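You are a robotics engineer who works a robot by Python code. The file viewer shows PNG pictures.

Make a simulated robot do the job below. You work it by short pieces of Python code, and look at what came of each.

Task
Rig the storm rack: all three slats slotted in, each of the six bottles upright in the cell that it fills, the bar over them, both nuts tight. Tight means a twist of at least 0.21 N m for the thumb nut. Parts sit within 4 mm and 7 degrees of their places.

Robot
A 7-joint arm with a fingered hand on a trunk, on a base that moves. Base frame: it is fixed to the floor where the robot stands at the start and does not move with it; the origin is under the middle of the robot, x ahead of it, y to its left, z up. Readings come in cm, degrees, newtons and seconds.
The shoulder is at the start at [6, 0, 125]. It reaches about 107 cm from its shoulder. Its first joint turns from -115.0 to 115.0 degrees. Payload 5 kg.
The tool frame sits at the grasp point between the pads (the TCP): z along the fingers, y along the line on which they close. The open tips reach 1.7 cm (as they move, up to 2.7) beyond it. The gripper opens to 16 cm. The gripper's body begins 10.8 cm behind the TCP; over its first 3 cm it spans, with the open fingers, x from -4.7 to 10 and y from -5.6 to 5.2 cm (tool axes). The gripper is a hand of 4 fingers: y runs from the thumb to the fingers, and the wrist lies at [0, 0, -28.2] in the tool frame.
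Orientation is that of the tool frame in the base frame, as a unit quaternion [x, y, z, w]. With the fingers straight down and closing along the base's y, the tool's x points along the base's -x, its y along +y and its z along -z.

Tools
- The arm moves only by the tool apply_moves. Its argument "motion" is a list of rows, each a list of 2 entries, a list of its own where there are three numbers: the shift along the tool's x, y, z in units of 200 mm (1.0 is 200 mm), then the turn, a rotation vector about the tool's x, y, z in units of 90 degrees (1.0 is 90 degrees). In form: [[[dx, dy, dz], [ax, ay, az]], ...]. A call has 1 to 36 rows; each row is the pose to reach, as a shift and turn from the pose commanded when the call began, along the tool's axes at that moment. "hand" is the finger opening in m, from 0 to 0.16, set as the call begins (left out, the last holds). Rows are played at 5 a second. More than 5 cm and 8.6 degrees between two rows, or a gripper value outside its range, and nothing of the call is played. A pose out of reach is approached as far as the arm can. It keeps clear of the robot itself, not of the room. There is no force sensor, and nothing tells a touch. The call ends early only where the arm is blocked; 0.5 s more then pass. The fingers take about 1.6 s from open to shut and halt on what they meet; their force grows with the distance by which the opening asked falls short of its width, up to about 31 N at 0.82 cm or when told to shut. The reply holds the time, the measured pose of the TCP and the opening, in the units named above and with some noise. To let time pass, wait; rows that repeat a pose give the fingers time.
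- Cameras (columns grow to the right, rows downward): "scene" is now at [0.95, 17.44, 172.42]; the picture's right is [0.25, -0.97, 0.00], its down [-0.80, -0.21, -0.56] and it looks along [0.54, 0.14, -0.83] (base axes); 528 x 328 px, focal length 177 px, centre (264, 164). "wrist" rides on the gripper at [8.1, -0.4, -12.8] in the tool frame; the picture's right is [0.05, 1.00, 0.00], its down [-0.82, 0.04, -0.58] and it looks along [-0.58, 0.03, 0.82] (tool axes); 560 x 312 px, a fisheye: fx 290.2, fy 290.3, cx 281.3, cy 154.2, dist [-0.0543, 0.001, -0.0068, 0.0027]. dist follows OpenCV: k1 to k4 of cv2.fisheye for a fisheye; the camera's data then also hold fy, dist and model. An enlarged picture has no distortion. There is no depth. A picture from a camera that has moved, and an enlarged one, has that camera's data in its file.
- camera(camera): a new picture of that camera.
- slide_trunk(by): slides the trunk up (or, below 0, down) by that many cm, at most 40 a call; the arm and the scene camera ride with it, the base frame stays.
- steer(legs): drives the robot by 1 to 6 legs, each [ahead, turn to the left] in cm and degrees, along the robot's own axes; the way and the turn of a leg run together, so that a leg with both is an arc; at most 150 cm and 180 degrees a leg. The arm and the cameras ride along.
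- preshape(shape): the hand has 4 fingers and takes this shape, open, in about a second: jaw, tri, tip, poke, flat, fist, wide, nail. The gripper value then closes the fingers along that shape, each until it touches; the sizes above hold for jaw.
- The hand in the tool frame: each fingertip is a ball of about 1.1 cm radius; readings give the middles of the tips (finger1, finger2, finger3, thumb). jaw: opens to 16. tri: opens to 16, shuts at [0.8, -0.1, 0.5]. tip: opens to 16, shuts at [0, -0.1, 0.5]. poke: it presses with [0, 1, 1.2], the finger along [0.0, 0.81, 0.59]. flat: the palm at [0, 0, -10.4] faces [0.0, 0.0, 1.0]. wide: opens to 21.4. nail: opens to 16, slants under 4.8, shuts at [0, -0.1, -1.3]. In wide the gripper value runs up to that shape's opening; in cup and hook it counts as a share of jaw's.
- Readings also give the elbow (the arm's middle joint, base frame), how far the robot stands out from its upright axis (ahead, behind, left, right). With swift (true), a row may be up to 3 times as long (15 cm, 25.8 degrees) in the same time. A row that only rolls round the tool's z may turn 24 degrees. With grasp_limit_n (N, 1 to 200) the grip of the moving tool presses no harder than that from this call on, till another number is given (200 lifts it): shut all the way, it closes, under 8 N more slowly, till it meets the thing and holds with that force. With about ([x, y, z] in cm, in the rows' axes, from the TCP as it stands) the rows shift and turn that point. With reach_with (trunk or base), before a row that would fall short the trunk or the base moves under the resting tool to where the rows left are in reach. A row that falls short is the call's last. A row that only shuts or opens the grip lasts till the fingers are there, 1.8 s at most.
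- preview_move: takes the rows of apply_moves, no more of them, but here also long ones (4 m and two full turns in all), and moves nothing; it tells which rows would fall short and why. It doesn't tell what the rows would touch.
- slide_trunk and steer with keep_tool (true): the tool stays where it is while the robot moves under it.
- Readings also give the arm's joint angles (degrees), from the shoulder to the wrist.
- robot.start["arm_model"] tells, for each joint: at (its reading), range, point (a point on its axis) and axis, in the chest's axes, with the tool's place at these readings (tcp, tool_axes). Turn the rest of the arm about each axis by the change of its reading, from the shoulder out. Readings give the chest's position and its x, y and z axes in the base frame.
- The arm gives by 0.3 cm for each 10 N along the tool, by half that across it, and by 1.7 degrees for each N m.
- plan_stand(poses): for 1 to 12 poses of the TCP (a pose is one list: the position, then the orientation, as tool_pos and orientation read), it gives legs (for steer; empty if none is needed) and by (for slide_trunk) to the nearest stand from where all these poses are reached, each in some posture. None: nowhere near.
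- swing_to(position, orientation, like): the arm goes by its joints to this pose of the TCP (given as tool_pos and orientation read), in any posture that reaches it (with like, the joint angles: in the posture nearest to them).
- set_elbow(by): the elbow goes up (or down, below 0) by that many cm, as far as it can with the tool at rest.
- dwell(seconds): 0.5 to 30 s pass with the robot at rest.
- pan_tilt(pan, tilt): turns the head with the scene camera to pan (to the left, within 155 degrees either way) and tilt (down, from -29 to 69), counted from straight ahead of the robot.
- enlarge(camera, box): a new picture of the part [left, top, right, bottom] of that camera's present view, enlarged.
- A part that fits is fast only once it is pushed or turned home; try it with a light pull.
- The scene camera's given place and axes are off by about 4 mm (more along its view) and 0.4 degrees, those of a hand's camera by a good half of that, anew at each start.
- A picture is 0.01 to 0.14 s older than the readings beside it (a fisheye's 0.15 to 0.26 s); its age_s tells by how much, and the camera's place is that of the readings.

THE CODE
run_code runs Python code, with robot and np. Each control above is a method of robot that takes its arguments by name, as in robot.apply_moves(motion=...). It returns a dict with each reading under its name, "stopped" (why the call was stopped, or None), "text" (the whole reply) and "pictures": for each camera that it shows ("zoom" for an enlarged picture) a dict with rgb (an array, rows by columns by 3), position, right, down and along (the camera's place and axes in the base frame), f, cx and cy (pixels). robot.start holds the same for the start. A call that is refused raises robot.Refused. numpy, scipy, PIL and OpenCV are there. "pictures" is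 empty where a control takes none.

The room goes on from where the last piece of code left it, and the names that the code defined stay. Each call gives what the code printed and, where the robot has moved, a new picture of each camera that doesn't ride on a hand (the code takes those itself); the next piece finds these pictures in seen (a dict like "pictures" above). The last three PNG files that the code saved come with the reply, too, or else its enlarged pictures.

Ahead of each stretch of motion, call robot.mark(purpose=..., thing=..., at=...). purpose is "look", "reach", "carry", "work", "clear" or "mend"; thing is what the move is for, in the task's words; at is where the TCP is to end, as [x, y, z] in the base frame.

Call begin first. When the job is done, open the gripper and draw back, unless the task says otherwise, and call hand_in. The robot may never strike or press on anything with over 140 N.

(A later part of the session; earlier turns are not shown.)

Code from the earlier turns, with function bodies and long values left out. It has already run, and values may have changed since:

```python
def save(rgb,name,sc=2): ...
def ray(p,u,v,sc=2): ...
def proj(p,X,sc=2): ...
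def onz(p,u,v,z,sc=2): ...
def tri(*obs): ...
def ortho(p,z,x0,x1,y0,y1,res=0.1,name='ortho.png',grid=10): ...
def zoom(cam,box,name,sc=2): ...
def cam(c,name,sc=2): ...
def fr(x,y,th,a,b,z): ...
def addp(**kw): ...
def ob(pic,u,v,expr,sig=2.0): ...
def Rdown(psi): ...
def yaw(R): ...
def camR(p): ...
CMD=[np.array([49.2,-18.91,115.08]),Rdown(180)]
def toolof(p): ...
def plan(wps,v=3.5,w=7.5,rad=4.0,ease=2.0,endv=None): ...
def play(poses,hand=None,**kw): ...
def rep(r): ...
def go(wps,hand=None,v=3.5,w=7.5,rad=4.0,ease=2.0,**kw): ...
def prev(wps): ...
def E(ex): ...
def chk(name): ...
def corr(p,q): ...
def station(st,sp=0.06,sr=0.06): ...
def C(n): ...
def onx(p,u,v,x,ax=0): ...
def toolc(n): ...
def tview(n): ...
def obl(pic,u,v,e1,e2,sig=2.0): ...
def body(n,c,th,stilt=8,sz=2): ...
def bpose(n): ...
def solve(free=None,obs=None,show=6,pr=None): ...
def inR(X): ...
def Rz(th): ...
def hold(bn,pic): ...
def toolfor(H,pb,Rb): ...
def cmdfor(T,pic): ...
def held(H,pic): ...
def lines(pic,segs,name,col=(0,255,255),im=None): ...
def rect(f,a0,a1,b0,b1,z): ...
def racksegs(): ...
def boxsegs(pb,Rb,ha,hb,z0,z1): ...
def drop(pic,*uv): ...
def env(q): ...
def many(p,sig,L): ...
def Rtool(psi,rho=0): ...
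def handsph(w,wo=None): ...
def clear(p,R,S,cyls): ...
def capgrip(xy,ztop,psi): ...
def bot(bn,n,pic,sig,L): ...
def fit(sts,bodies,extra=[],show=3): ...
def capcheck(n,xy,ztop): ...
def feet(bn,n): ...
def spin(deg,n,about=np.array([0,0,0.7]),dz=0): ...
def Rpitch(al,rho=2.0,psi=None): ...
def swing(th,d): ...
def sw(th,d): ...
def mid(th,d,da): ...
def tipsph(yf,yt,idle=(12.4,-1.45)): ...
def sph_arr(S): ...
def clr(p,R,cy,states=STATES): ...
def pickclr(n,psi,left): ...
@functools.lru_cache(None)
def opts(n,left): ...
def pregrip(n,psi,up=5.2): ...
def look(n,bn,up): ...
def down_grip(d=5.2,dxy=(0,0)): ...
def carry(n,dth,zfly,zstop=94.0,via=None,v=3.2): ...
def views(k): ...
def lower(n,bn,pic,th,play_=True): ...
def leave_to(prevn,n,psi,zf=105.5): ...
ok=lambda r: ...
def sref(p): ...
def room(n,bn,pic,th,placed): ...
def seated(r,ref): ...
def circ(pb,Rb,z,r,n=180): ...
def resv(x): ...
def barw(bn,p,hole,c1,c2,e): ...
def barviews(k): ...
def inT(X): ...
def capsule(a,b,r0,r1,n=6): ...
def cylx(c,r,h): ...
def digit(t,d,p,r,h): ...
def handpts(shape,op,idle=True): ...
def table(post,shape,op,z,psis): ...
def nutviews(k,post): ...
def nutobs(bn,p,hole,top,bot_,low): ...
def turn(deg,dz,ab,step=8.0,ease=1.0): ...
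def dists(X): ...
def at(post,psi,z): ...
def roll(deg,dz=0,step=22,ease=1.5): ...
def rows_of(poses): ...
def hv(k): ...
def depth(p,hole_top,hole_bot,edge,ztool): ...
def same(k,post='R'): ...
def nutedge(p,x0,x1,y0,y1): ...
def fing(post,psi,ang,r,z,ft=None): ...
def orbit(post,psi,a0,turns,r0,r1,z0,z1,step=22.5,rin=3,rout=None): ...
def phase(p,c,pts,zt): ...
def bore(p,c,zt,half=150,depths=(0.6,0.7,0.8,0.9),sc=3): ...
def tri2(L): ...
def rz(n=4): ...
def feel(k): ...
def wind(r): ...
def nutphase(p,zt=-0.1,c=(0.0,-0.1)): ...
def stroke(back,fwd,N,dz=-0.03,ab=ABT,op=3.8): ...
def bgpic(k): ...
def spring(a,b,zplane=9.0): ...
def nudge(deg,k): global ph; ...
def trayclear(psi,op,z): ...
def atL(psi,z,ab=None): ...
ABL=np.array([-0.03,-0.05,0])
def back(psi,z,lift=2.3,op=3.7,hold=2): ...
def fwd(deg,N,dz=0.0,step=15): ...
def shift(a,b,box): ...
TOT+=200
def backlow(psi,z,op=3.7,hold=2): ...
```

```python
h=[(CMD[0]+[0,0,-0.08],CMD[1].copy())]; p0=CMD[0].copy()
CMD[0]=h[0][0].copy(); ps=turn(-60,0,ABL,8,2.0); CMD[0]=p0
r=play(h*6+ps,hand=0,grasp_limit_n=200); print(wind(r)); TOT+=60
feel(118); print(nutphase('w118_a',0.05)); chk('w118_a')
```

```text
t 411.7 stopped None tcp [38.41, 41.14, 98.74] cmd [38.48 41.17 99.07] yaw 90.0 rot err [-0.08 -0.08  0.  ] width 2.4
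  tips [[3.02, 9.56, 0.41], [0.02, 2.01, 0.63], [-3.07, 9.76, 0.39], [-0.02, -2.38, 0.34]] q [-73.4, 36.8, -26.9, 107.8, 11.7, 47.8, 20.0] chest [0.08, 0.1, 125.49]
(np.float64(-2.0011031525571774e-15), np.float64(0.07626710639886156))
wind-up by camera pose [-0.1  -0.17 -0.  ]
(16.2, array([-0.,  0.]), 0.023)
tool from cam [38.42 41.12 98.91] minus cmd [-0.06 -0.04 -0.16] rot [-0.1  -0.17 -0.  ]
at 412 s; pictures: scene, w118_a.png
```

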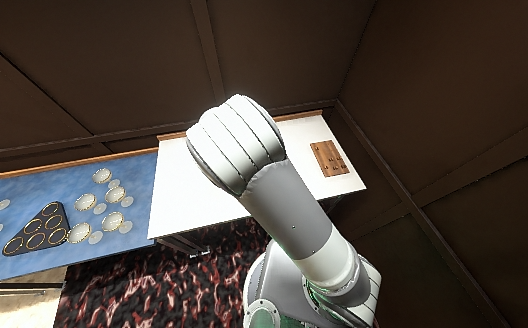

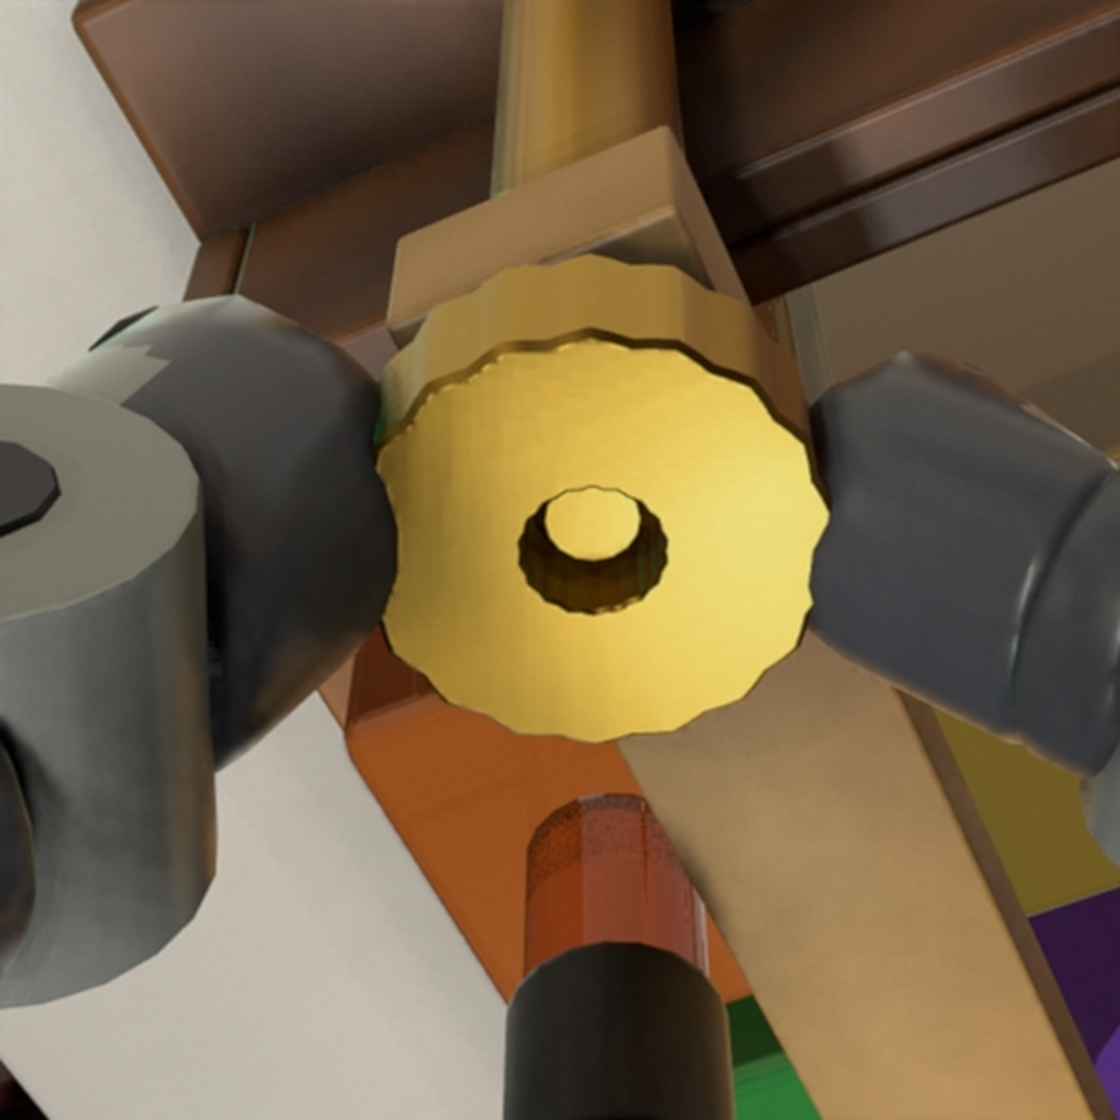

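```python
print(depth('w118_a',(593,486),(593,615),(593,561),0.03))
def short(k,deg=60):
    global TOT
    backlow(yaw(CMD[1])+deg,CMD[0][2]) if False else backlow(150,CMD[0][2])
    feel(k); a=nutphase('w%d_a'%k,0.05); print('open',a)
    h=[(CMD[0].copy(),CMD[1].copy())]
    r=play(h*7+turn(-deg,0,ABL,7,2.0),hand=0,grasp_limit_n=200); TOT+=deg
    feel(k+1); b=nutphase('w%d_a'%(k+1),0.05); print('wind',wind(r),'phase',b,'slip',round((a[0]-b[0]+2)%20-2,1)); return r
r=short(119)
```

```text
(array([-0.01,  0.  ,  0.03]), np.float64(0.3698331767048135))
t 414.4 stopped None tcp [38.37, 41.18, 98.83] cmd [38.43 41.19 99.07] yaw 150.3 rot err [ 0.11 -0.03 -0.34] width 3.68
  tips [[3.02, 12.5, -1.5], [-0.01, 2.85, 0.59], [-2.96, 12.53, -1.52], [-0.02, -3.1, 0.33]] q [-62.0, 34.6, -12.5, 107.5, -0.7, 45.6, -29.3] chest [0.02, 0.01, 125.31]
wind-up by camera pose [ 0.2  -0.05 -0.41]
open (15.6, array([-0.16, -0.04]), 0.025)
t 418.9 stopped None tcp [38.4, 41.06, 98.67] cmd [38.48 41.17 99.07] yaw 90.5 rot err [-0.    0.16 -0.49] width 2.36
  tips [[3.01, 9.44, 0.55], [-0.03, 2.16, 0.58], [-2.97, 9.65, 0.41], [-0.03, -2.38, 0.4]] q [-74.0, 37.0, -27.8, 107.9, 12.8, 47.8, 18.6] chest [0.08, 0.19, 125.33]
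wind-up by camera pose [-0.07  0.12 -0.62]
wind (np.float64(0.486240996580614), np.float64(0.13372204885612965)) phase (11.2, array([-0.13, -0.01]), 0.023) slip 4.4
at 419 s; pictures: scene, w119_a.png, w120_a.png
```

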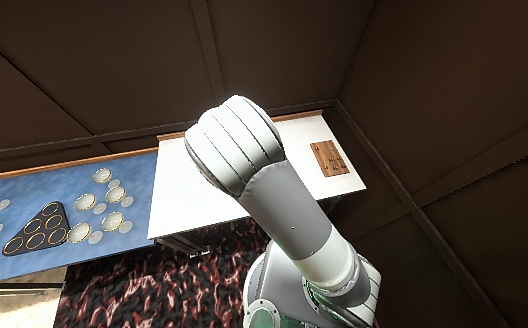

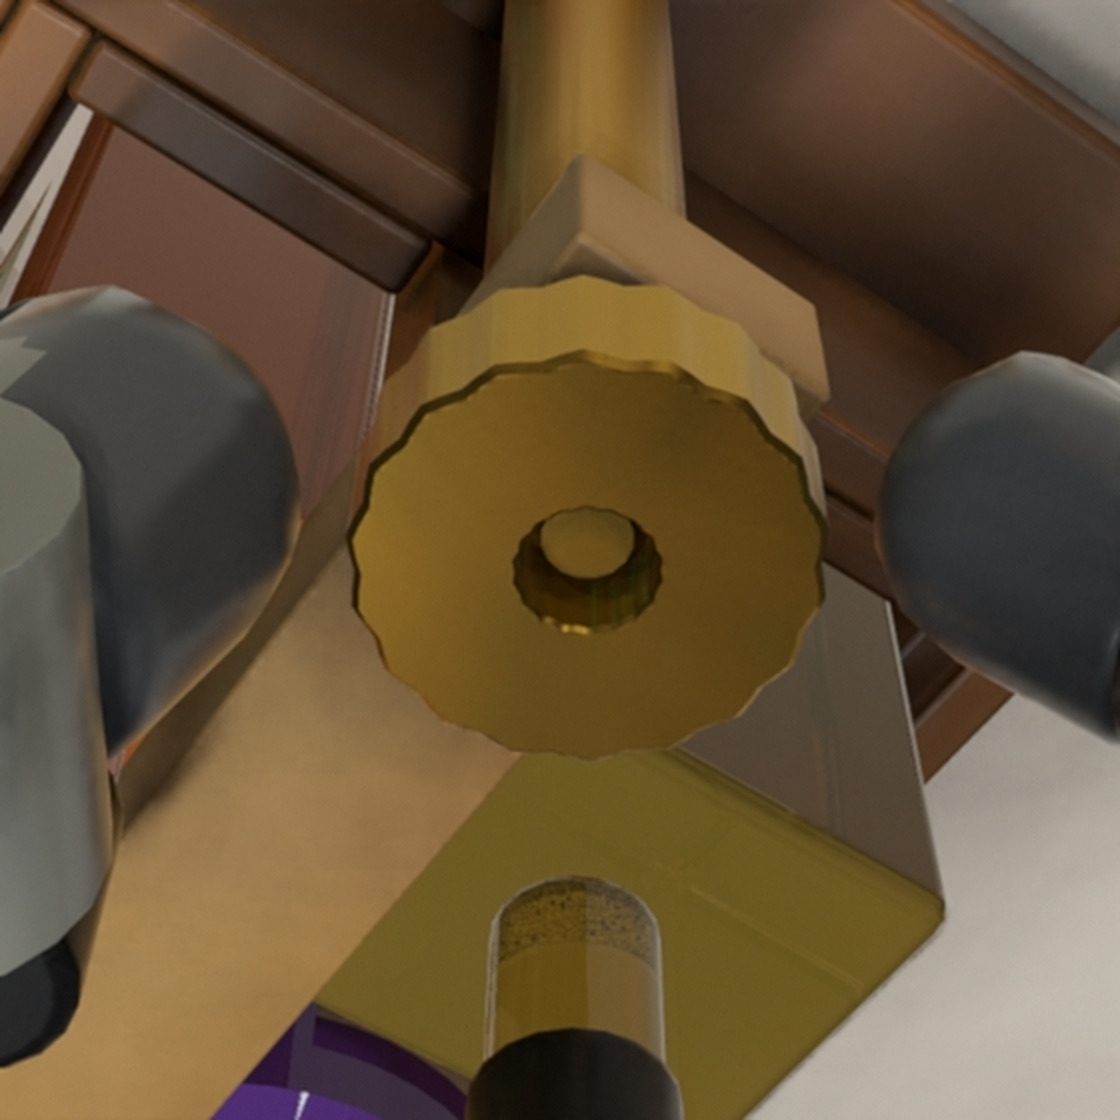

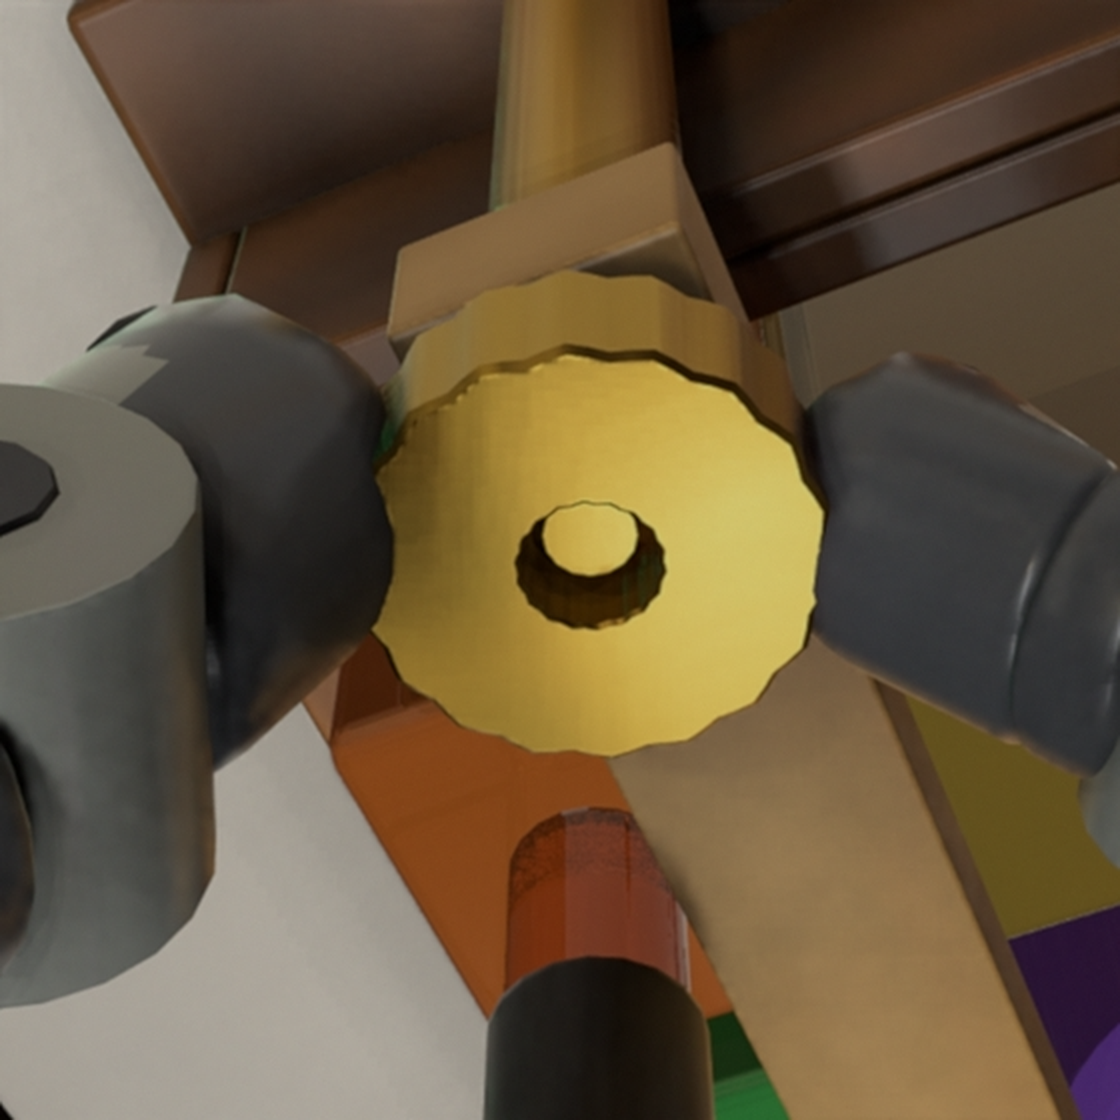

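```python
backlow(132,CMD[0][2])
feel(121); a=nutphase('w121_a',-0.08); print('open',a)
h=[(CMD[0].copy(),CMD[1].copy())]; ps=turn(-16,0,ABL,5,1.5)
r=play(h*10+ps+[ps[-1]],hand=0,grasp_limit_n=200)
feel(122); b=nutphase('w122_a',-0.08); ph=b[0]; print('wind',wind(r),'phase',b,'slip',round((a[0]-b[0]+2)%20-2,1))
```

```text
t 421.3 stopped None tcp [38.46, 41.13, 98.88] cmd [38.45 41.19 99.07] yaw 132.4 rot err [-0.15 -0.06 -0.35] width 3.67
  tips [[2.95, 12.38, -1.33], [0.1, 2.82, 0.58], [-3.05, 12.45, -1.55], [-0.07, -3.2, 0.37]] q [-65.0, 34.7, -16.4, 107.9, 2.7, 45.7, -14.1] chest [-0.08, 0.02, 125.44]
wind-up by camera pose [-0.15  0.   -0.3 ]
open (10.4, array([ 0.2 , -0.01]), 0.022)
t 425.3 stopped None tcp [38.35, 41.24, 98.9] cmd [38.46 41.18 99.07] yaw 116.7 rot err [-0.13  0.22 -0.66] width 2.56
  tips [[2.98, 9.48, 0.41], [-0.08, 2.01, 0.42], [-3.06, 9.5, 0.49], [-0.01, -2.49, 0.26]] q [-67.9, 35.2, -19.9, 108.0, 6.1, 46.1, -1.4] chest [-0.05, 0.03, 125.44]
wind-up by camera pose [-0.09  0.16 -0.66]
wind (np.float64(0.6573618559896512), np.float64(0.1263085694742133)) phase (2.2, array([ 0.09, -0.01]), 0.023) slip 8.2
at 425 s; pictures: scene, w121_a.png, w122_a.png
```

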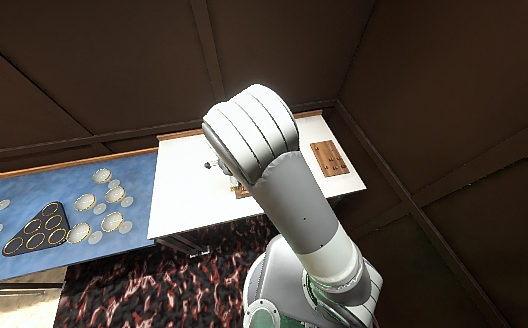

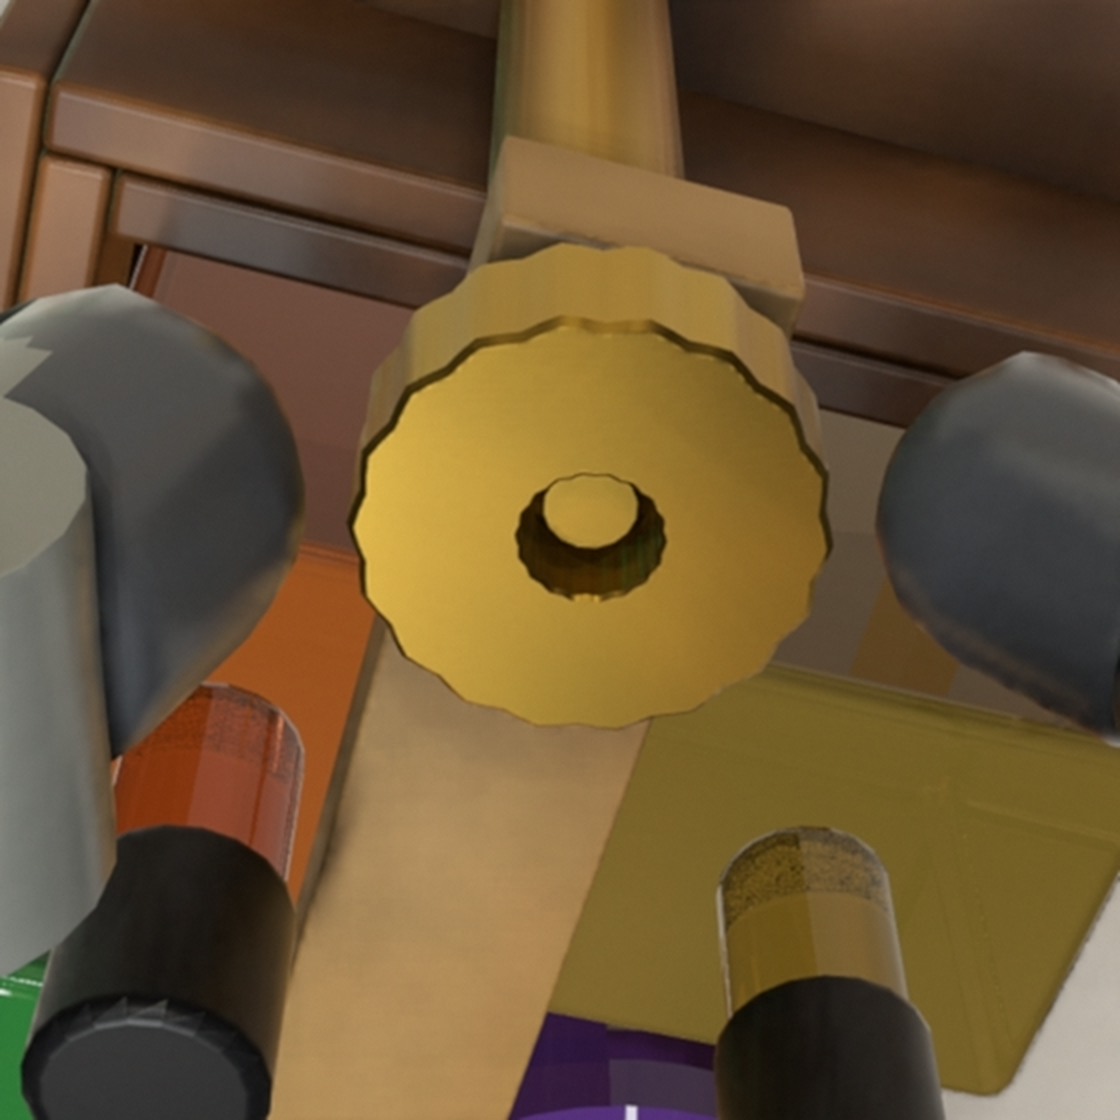

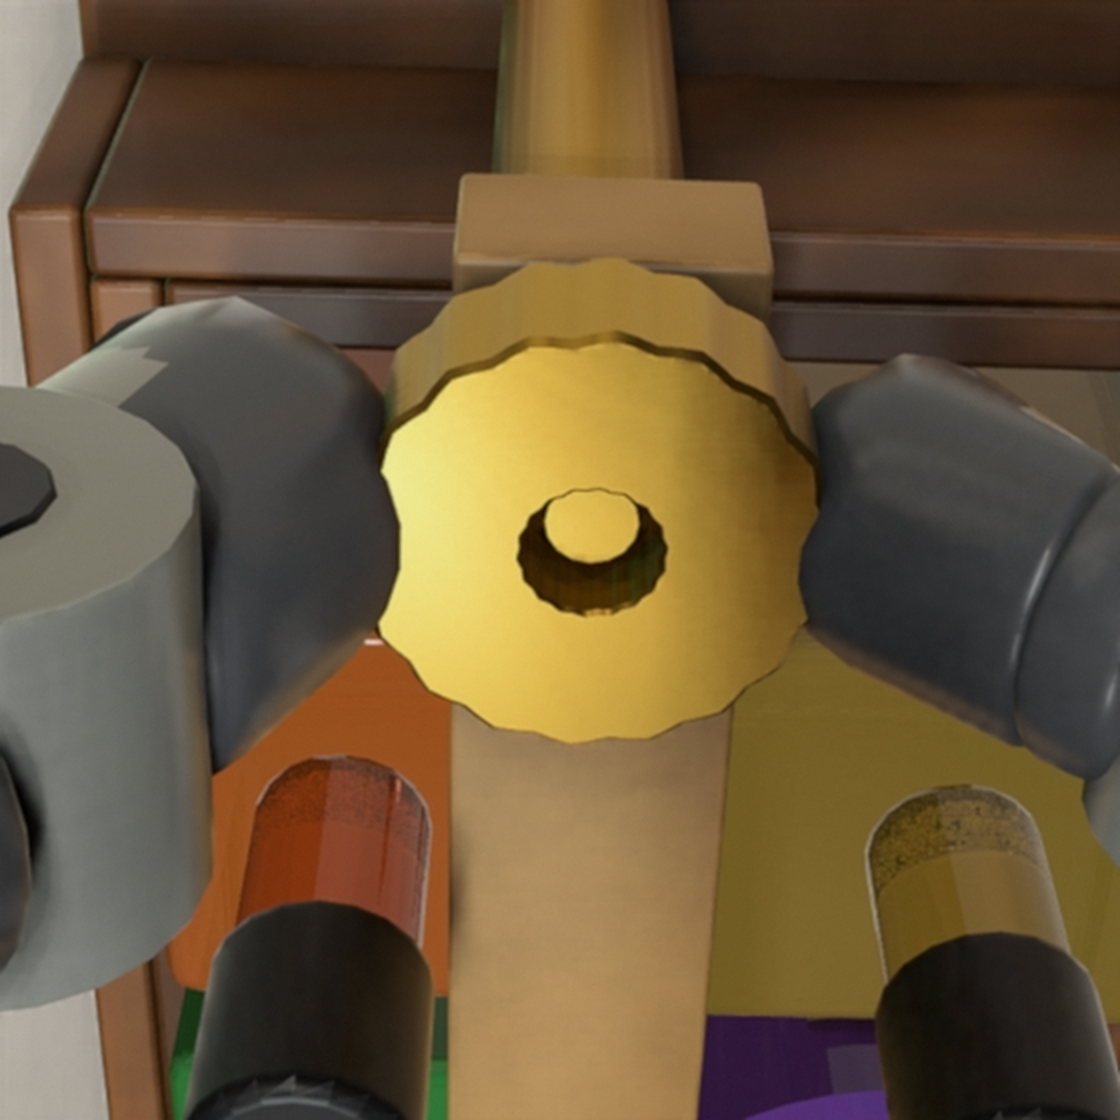

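```python
ps=turn(-16,0,ABL,5,1.5); r=play(ps+[ps[-1]])
feel(123); b=nutphase('w123_a',0.0); print('wind',wind(r),'phase',b,'slip',round((ph-b[0]+2)%20-2,1)); ph=b[0]
```

```text
t 426.6 stopped None tcp [38.37, 41.25, 98.88] cmd [38.48 41.17 99.07] yaw 100.7 rot err [ 0.07  0.09 -0.71] width 2.56
  tips [[2.98, 9.48, 0.41], [-0.08, 2.01, 0.42], [-3.06, 9.5, 0.49], [-0.01, -2.49, 0.26]] q [-71.7, 36.5, -24.9, 107.7, 10.4, 47.4, 10.5] chest [0.04, 0.04, 125.56]
wind-up by camera pose [ 0.21 -0.02 -0.65]
wind (np.float64(0.7116498484793166), np.float64(0.1302447545196228)) phase (19.6, array([ 0.  , -0.02]), 0.023) slip 2.6
at 427 s; pictures: scene, w123_a.png
```

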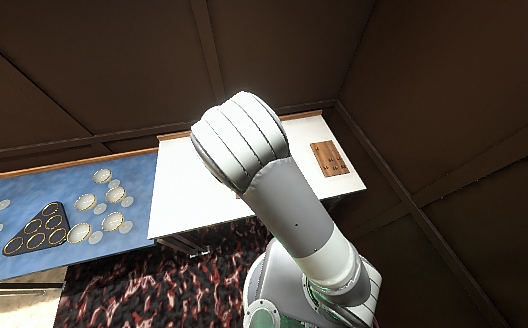

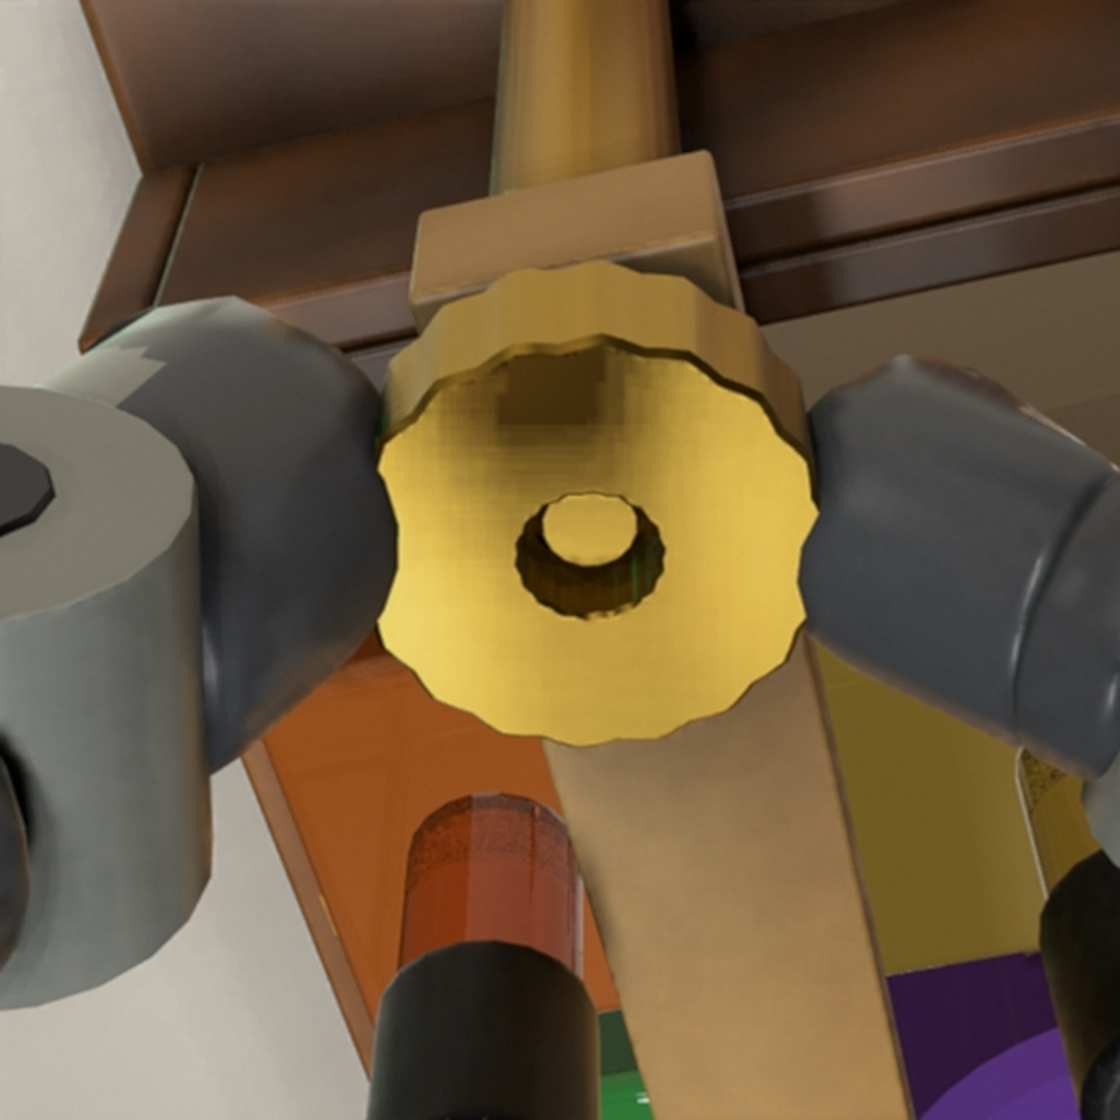

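```python
ps=turn(-11,0,ABL,4,1.5); r=play(ps+[ps[-1]])
feel(124); b=nutphase('w124_a',0.0); print('wind',wind(r),'phase',b,'slip',round((ph-b[0]+2)%20-2,1)); ph=b[0]
```

```text
t 428.0 stopped None tcp [38.35, 41.24, 98.91] cmd [38.48 41.16 99.07] yaw 90.1 rot err [-0.16  0.33 -1.08] width 2.56
  tips [[2.98, 9.48, 0.41], [0.05, 2.18, 0.51], [-3.06, 9.5, 0.49], [-0.01, -2.49, 0.26]] q [-74.0, 36.8, -27.5, 108.1, 12.7, 47.4, 19.5] chest [0.12, 0.0, 125.45]
wind-up by camera pose [-0.16  0.16 -1.02]
wind (np.float64(1.0809798211652948), np.float64(0.15209842593044737)) phase (17.6, array([ 0.02, -0.01]), 0.023) slip 2.0
at 428 s; pictures: scene, w124_a.png
```

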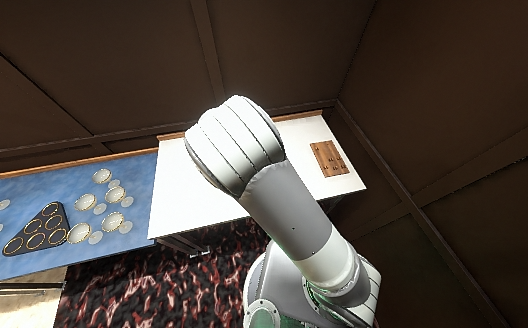

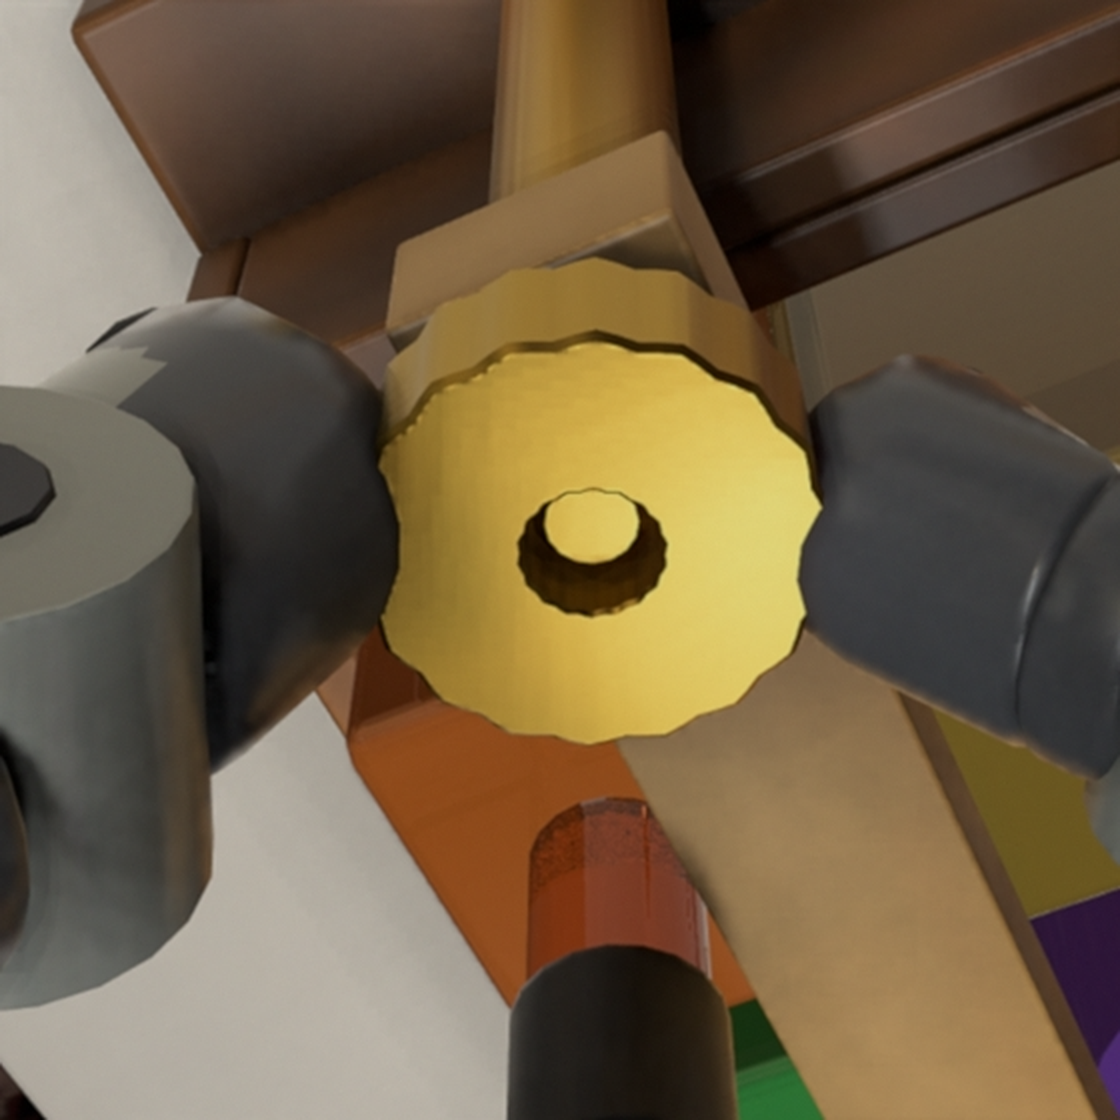

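```python
end=np.array([36.0,33.0,116.0])
robot.mark(purpose='clear',thing='left thumb nut',at=[float(x) for x in end])
play([(CMD[0].copy(),CMD[1].copy())],hand=6.0)
feel(125); print('open',nutphase('w125_a',0.0))
Rr=CMD[1].copy()
go([(CMD[0]+[0,0,6.0],Rr),(end,Rr)],v=[1.8,3.0],rad=2.5)
cam('wrist','w126'); zoom('wrist',[200,40,420,260],'w126_a'); zoom('scene',[222,155,298,202],'s126_rack')
```

```text
t 429.7 stopped None tcp [38.36, 41.27, 98.95] cmd [38.48 41.16 99.07] yaw 89.1 rot err [-0.08  0.24 -0.11] width 6.04
  tips [[2.98, 12.42, -1.49], [-0.02, 3.99, 0.68], [-3.02, 12.37, -1.49], [-0.04, -4.21, 0.4]] q [-74.1, 36.9, -27.7, 108.0, 12.8, 47.6, 20.2] chest [0.11, 0.0, 125.45]
wind-up by camera pose [-0.21  0.13 -0.22]
open (16.3, array([ 0.02, -0.01]), 0.023)
t 432.1 stopped None tcp [36.02, 33.02, 115.65] cmd [ 36.  33. 116.] yaw 89.0 rot err [-0.08 -0.08 -0.03] width 6.01
  tips [[2.98, 12.42, -1.49], [-0.02, 3.99, 0.68], [-3.02, 12.37, -1.49], [-0.04, -4.21, 0.4]] q [-80.5, 11.1, -36.0, 115.6, -10.0, 65.2, 23.8] chest [0.11, 0.01, 125.45]
at 432 s; pictures: scene, w126.png, w126_a.png, s126_rack.png
```

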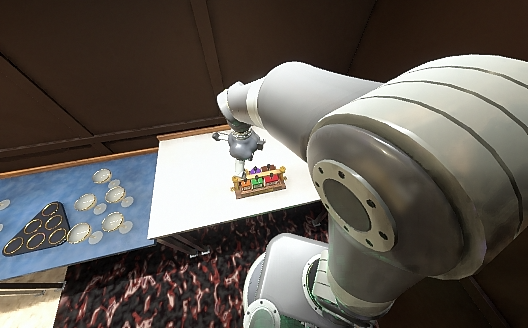

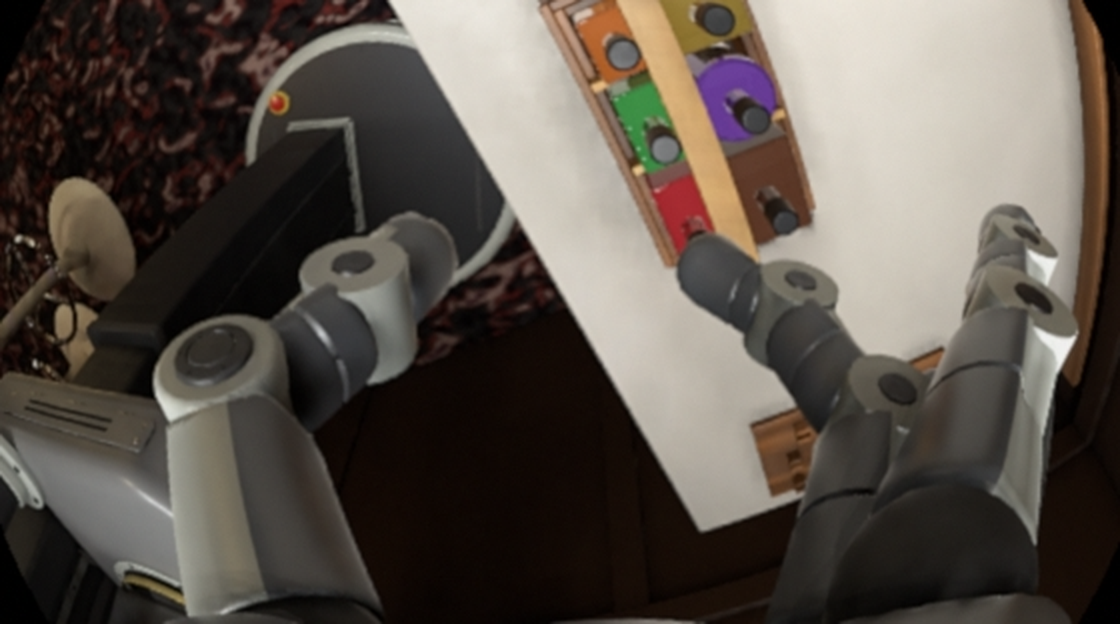

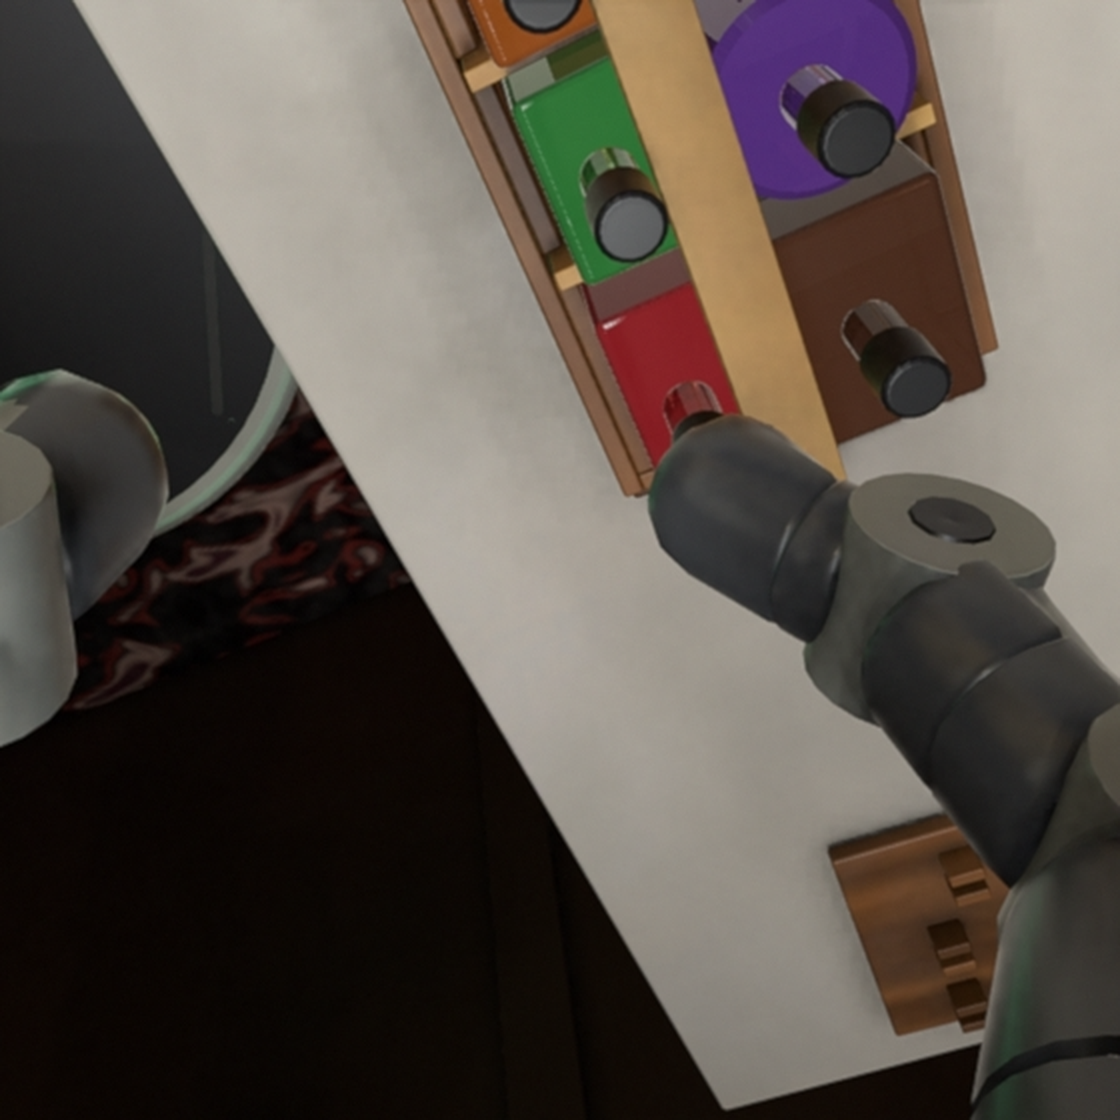

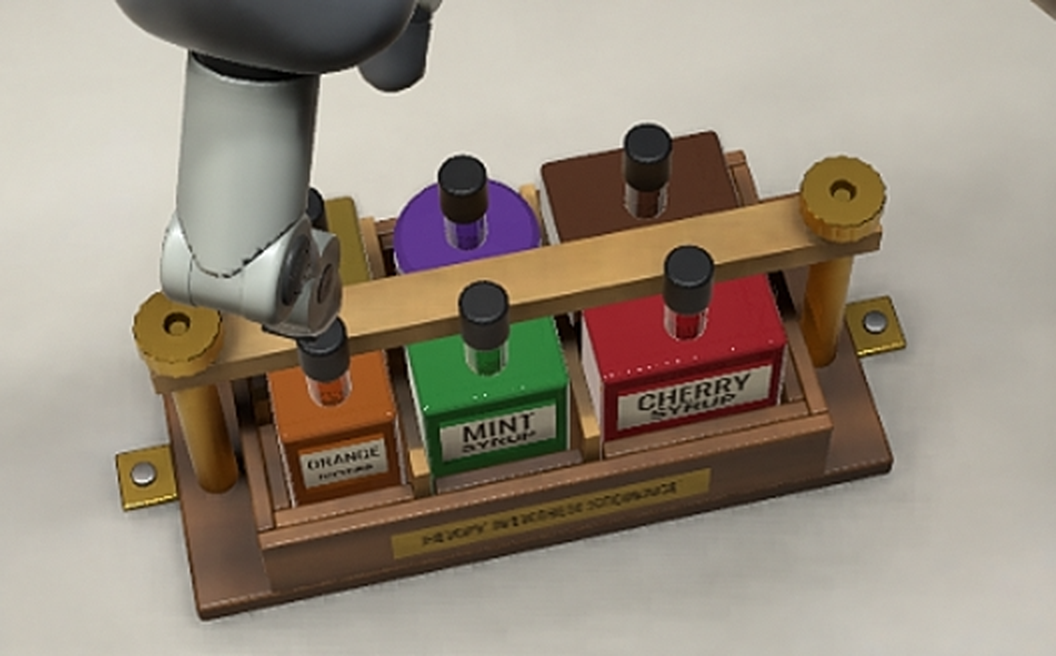

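Request:
hand_in()

```text
Handed in.
```

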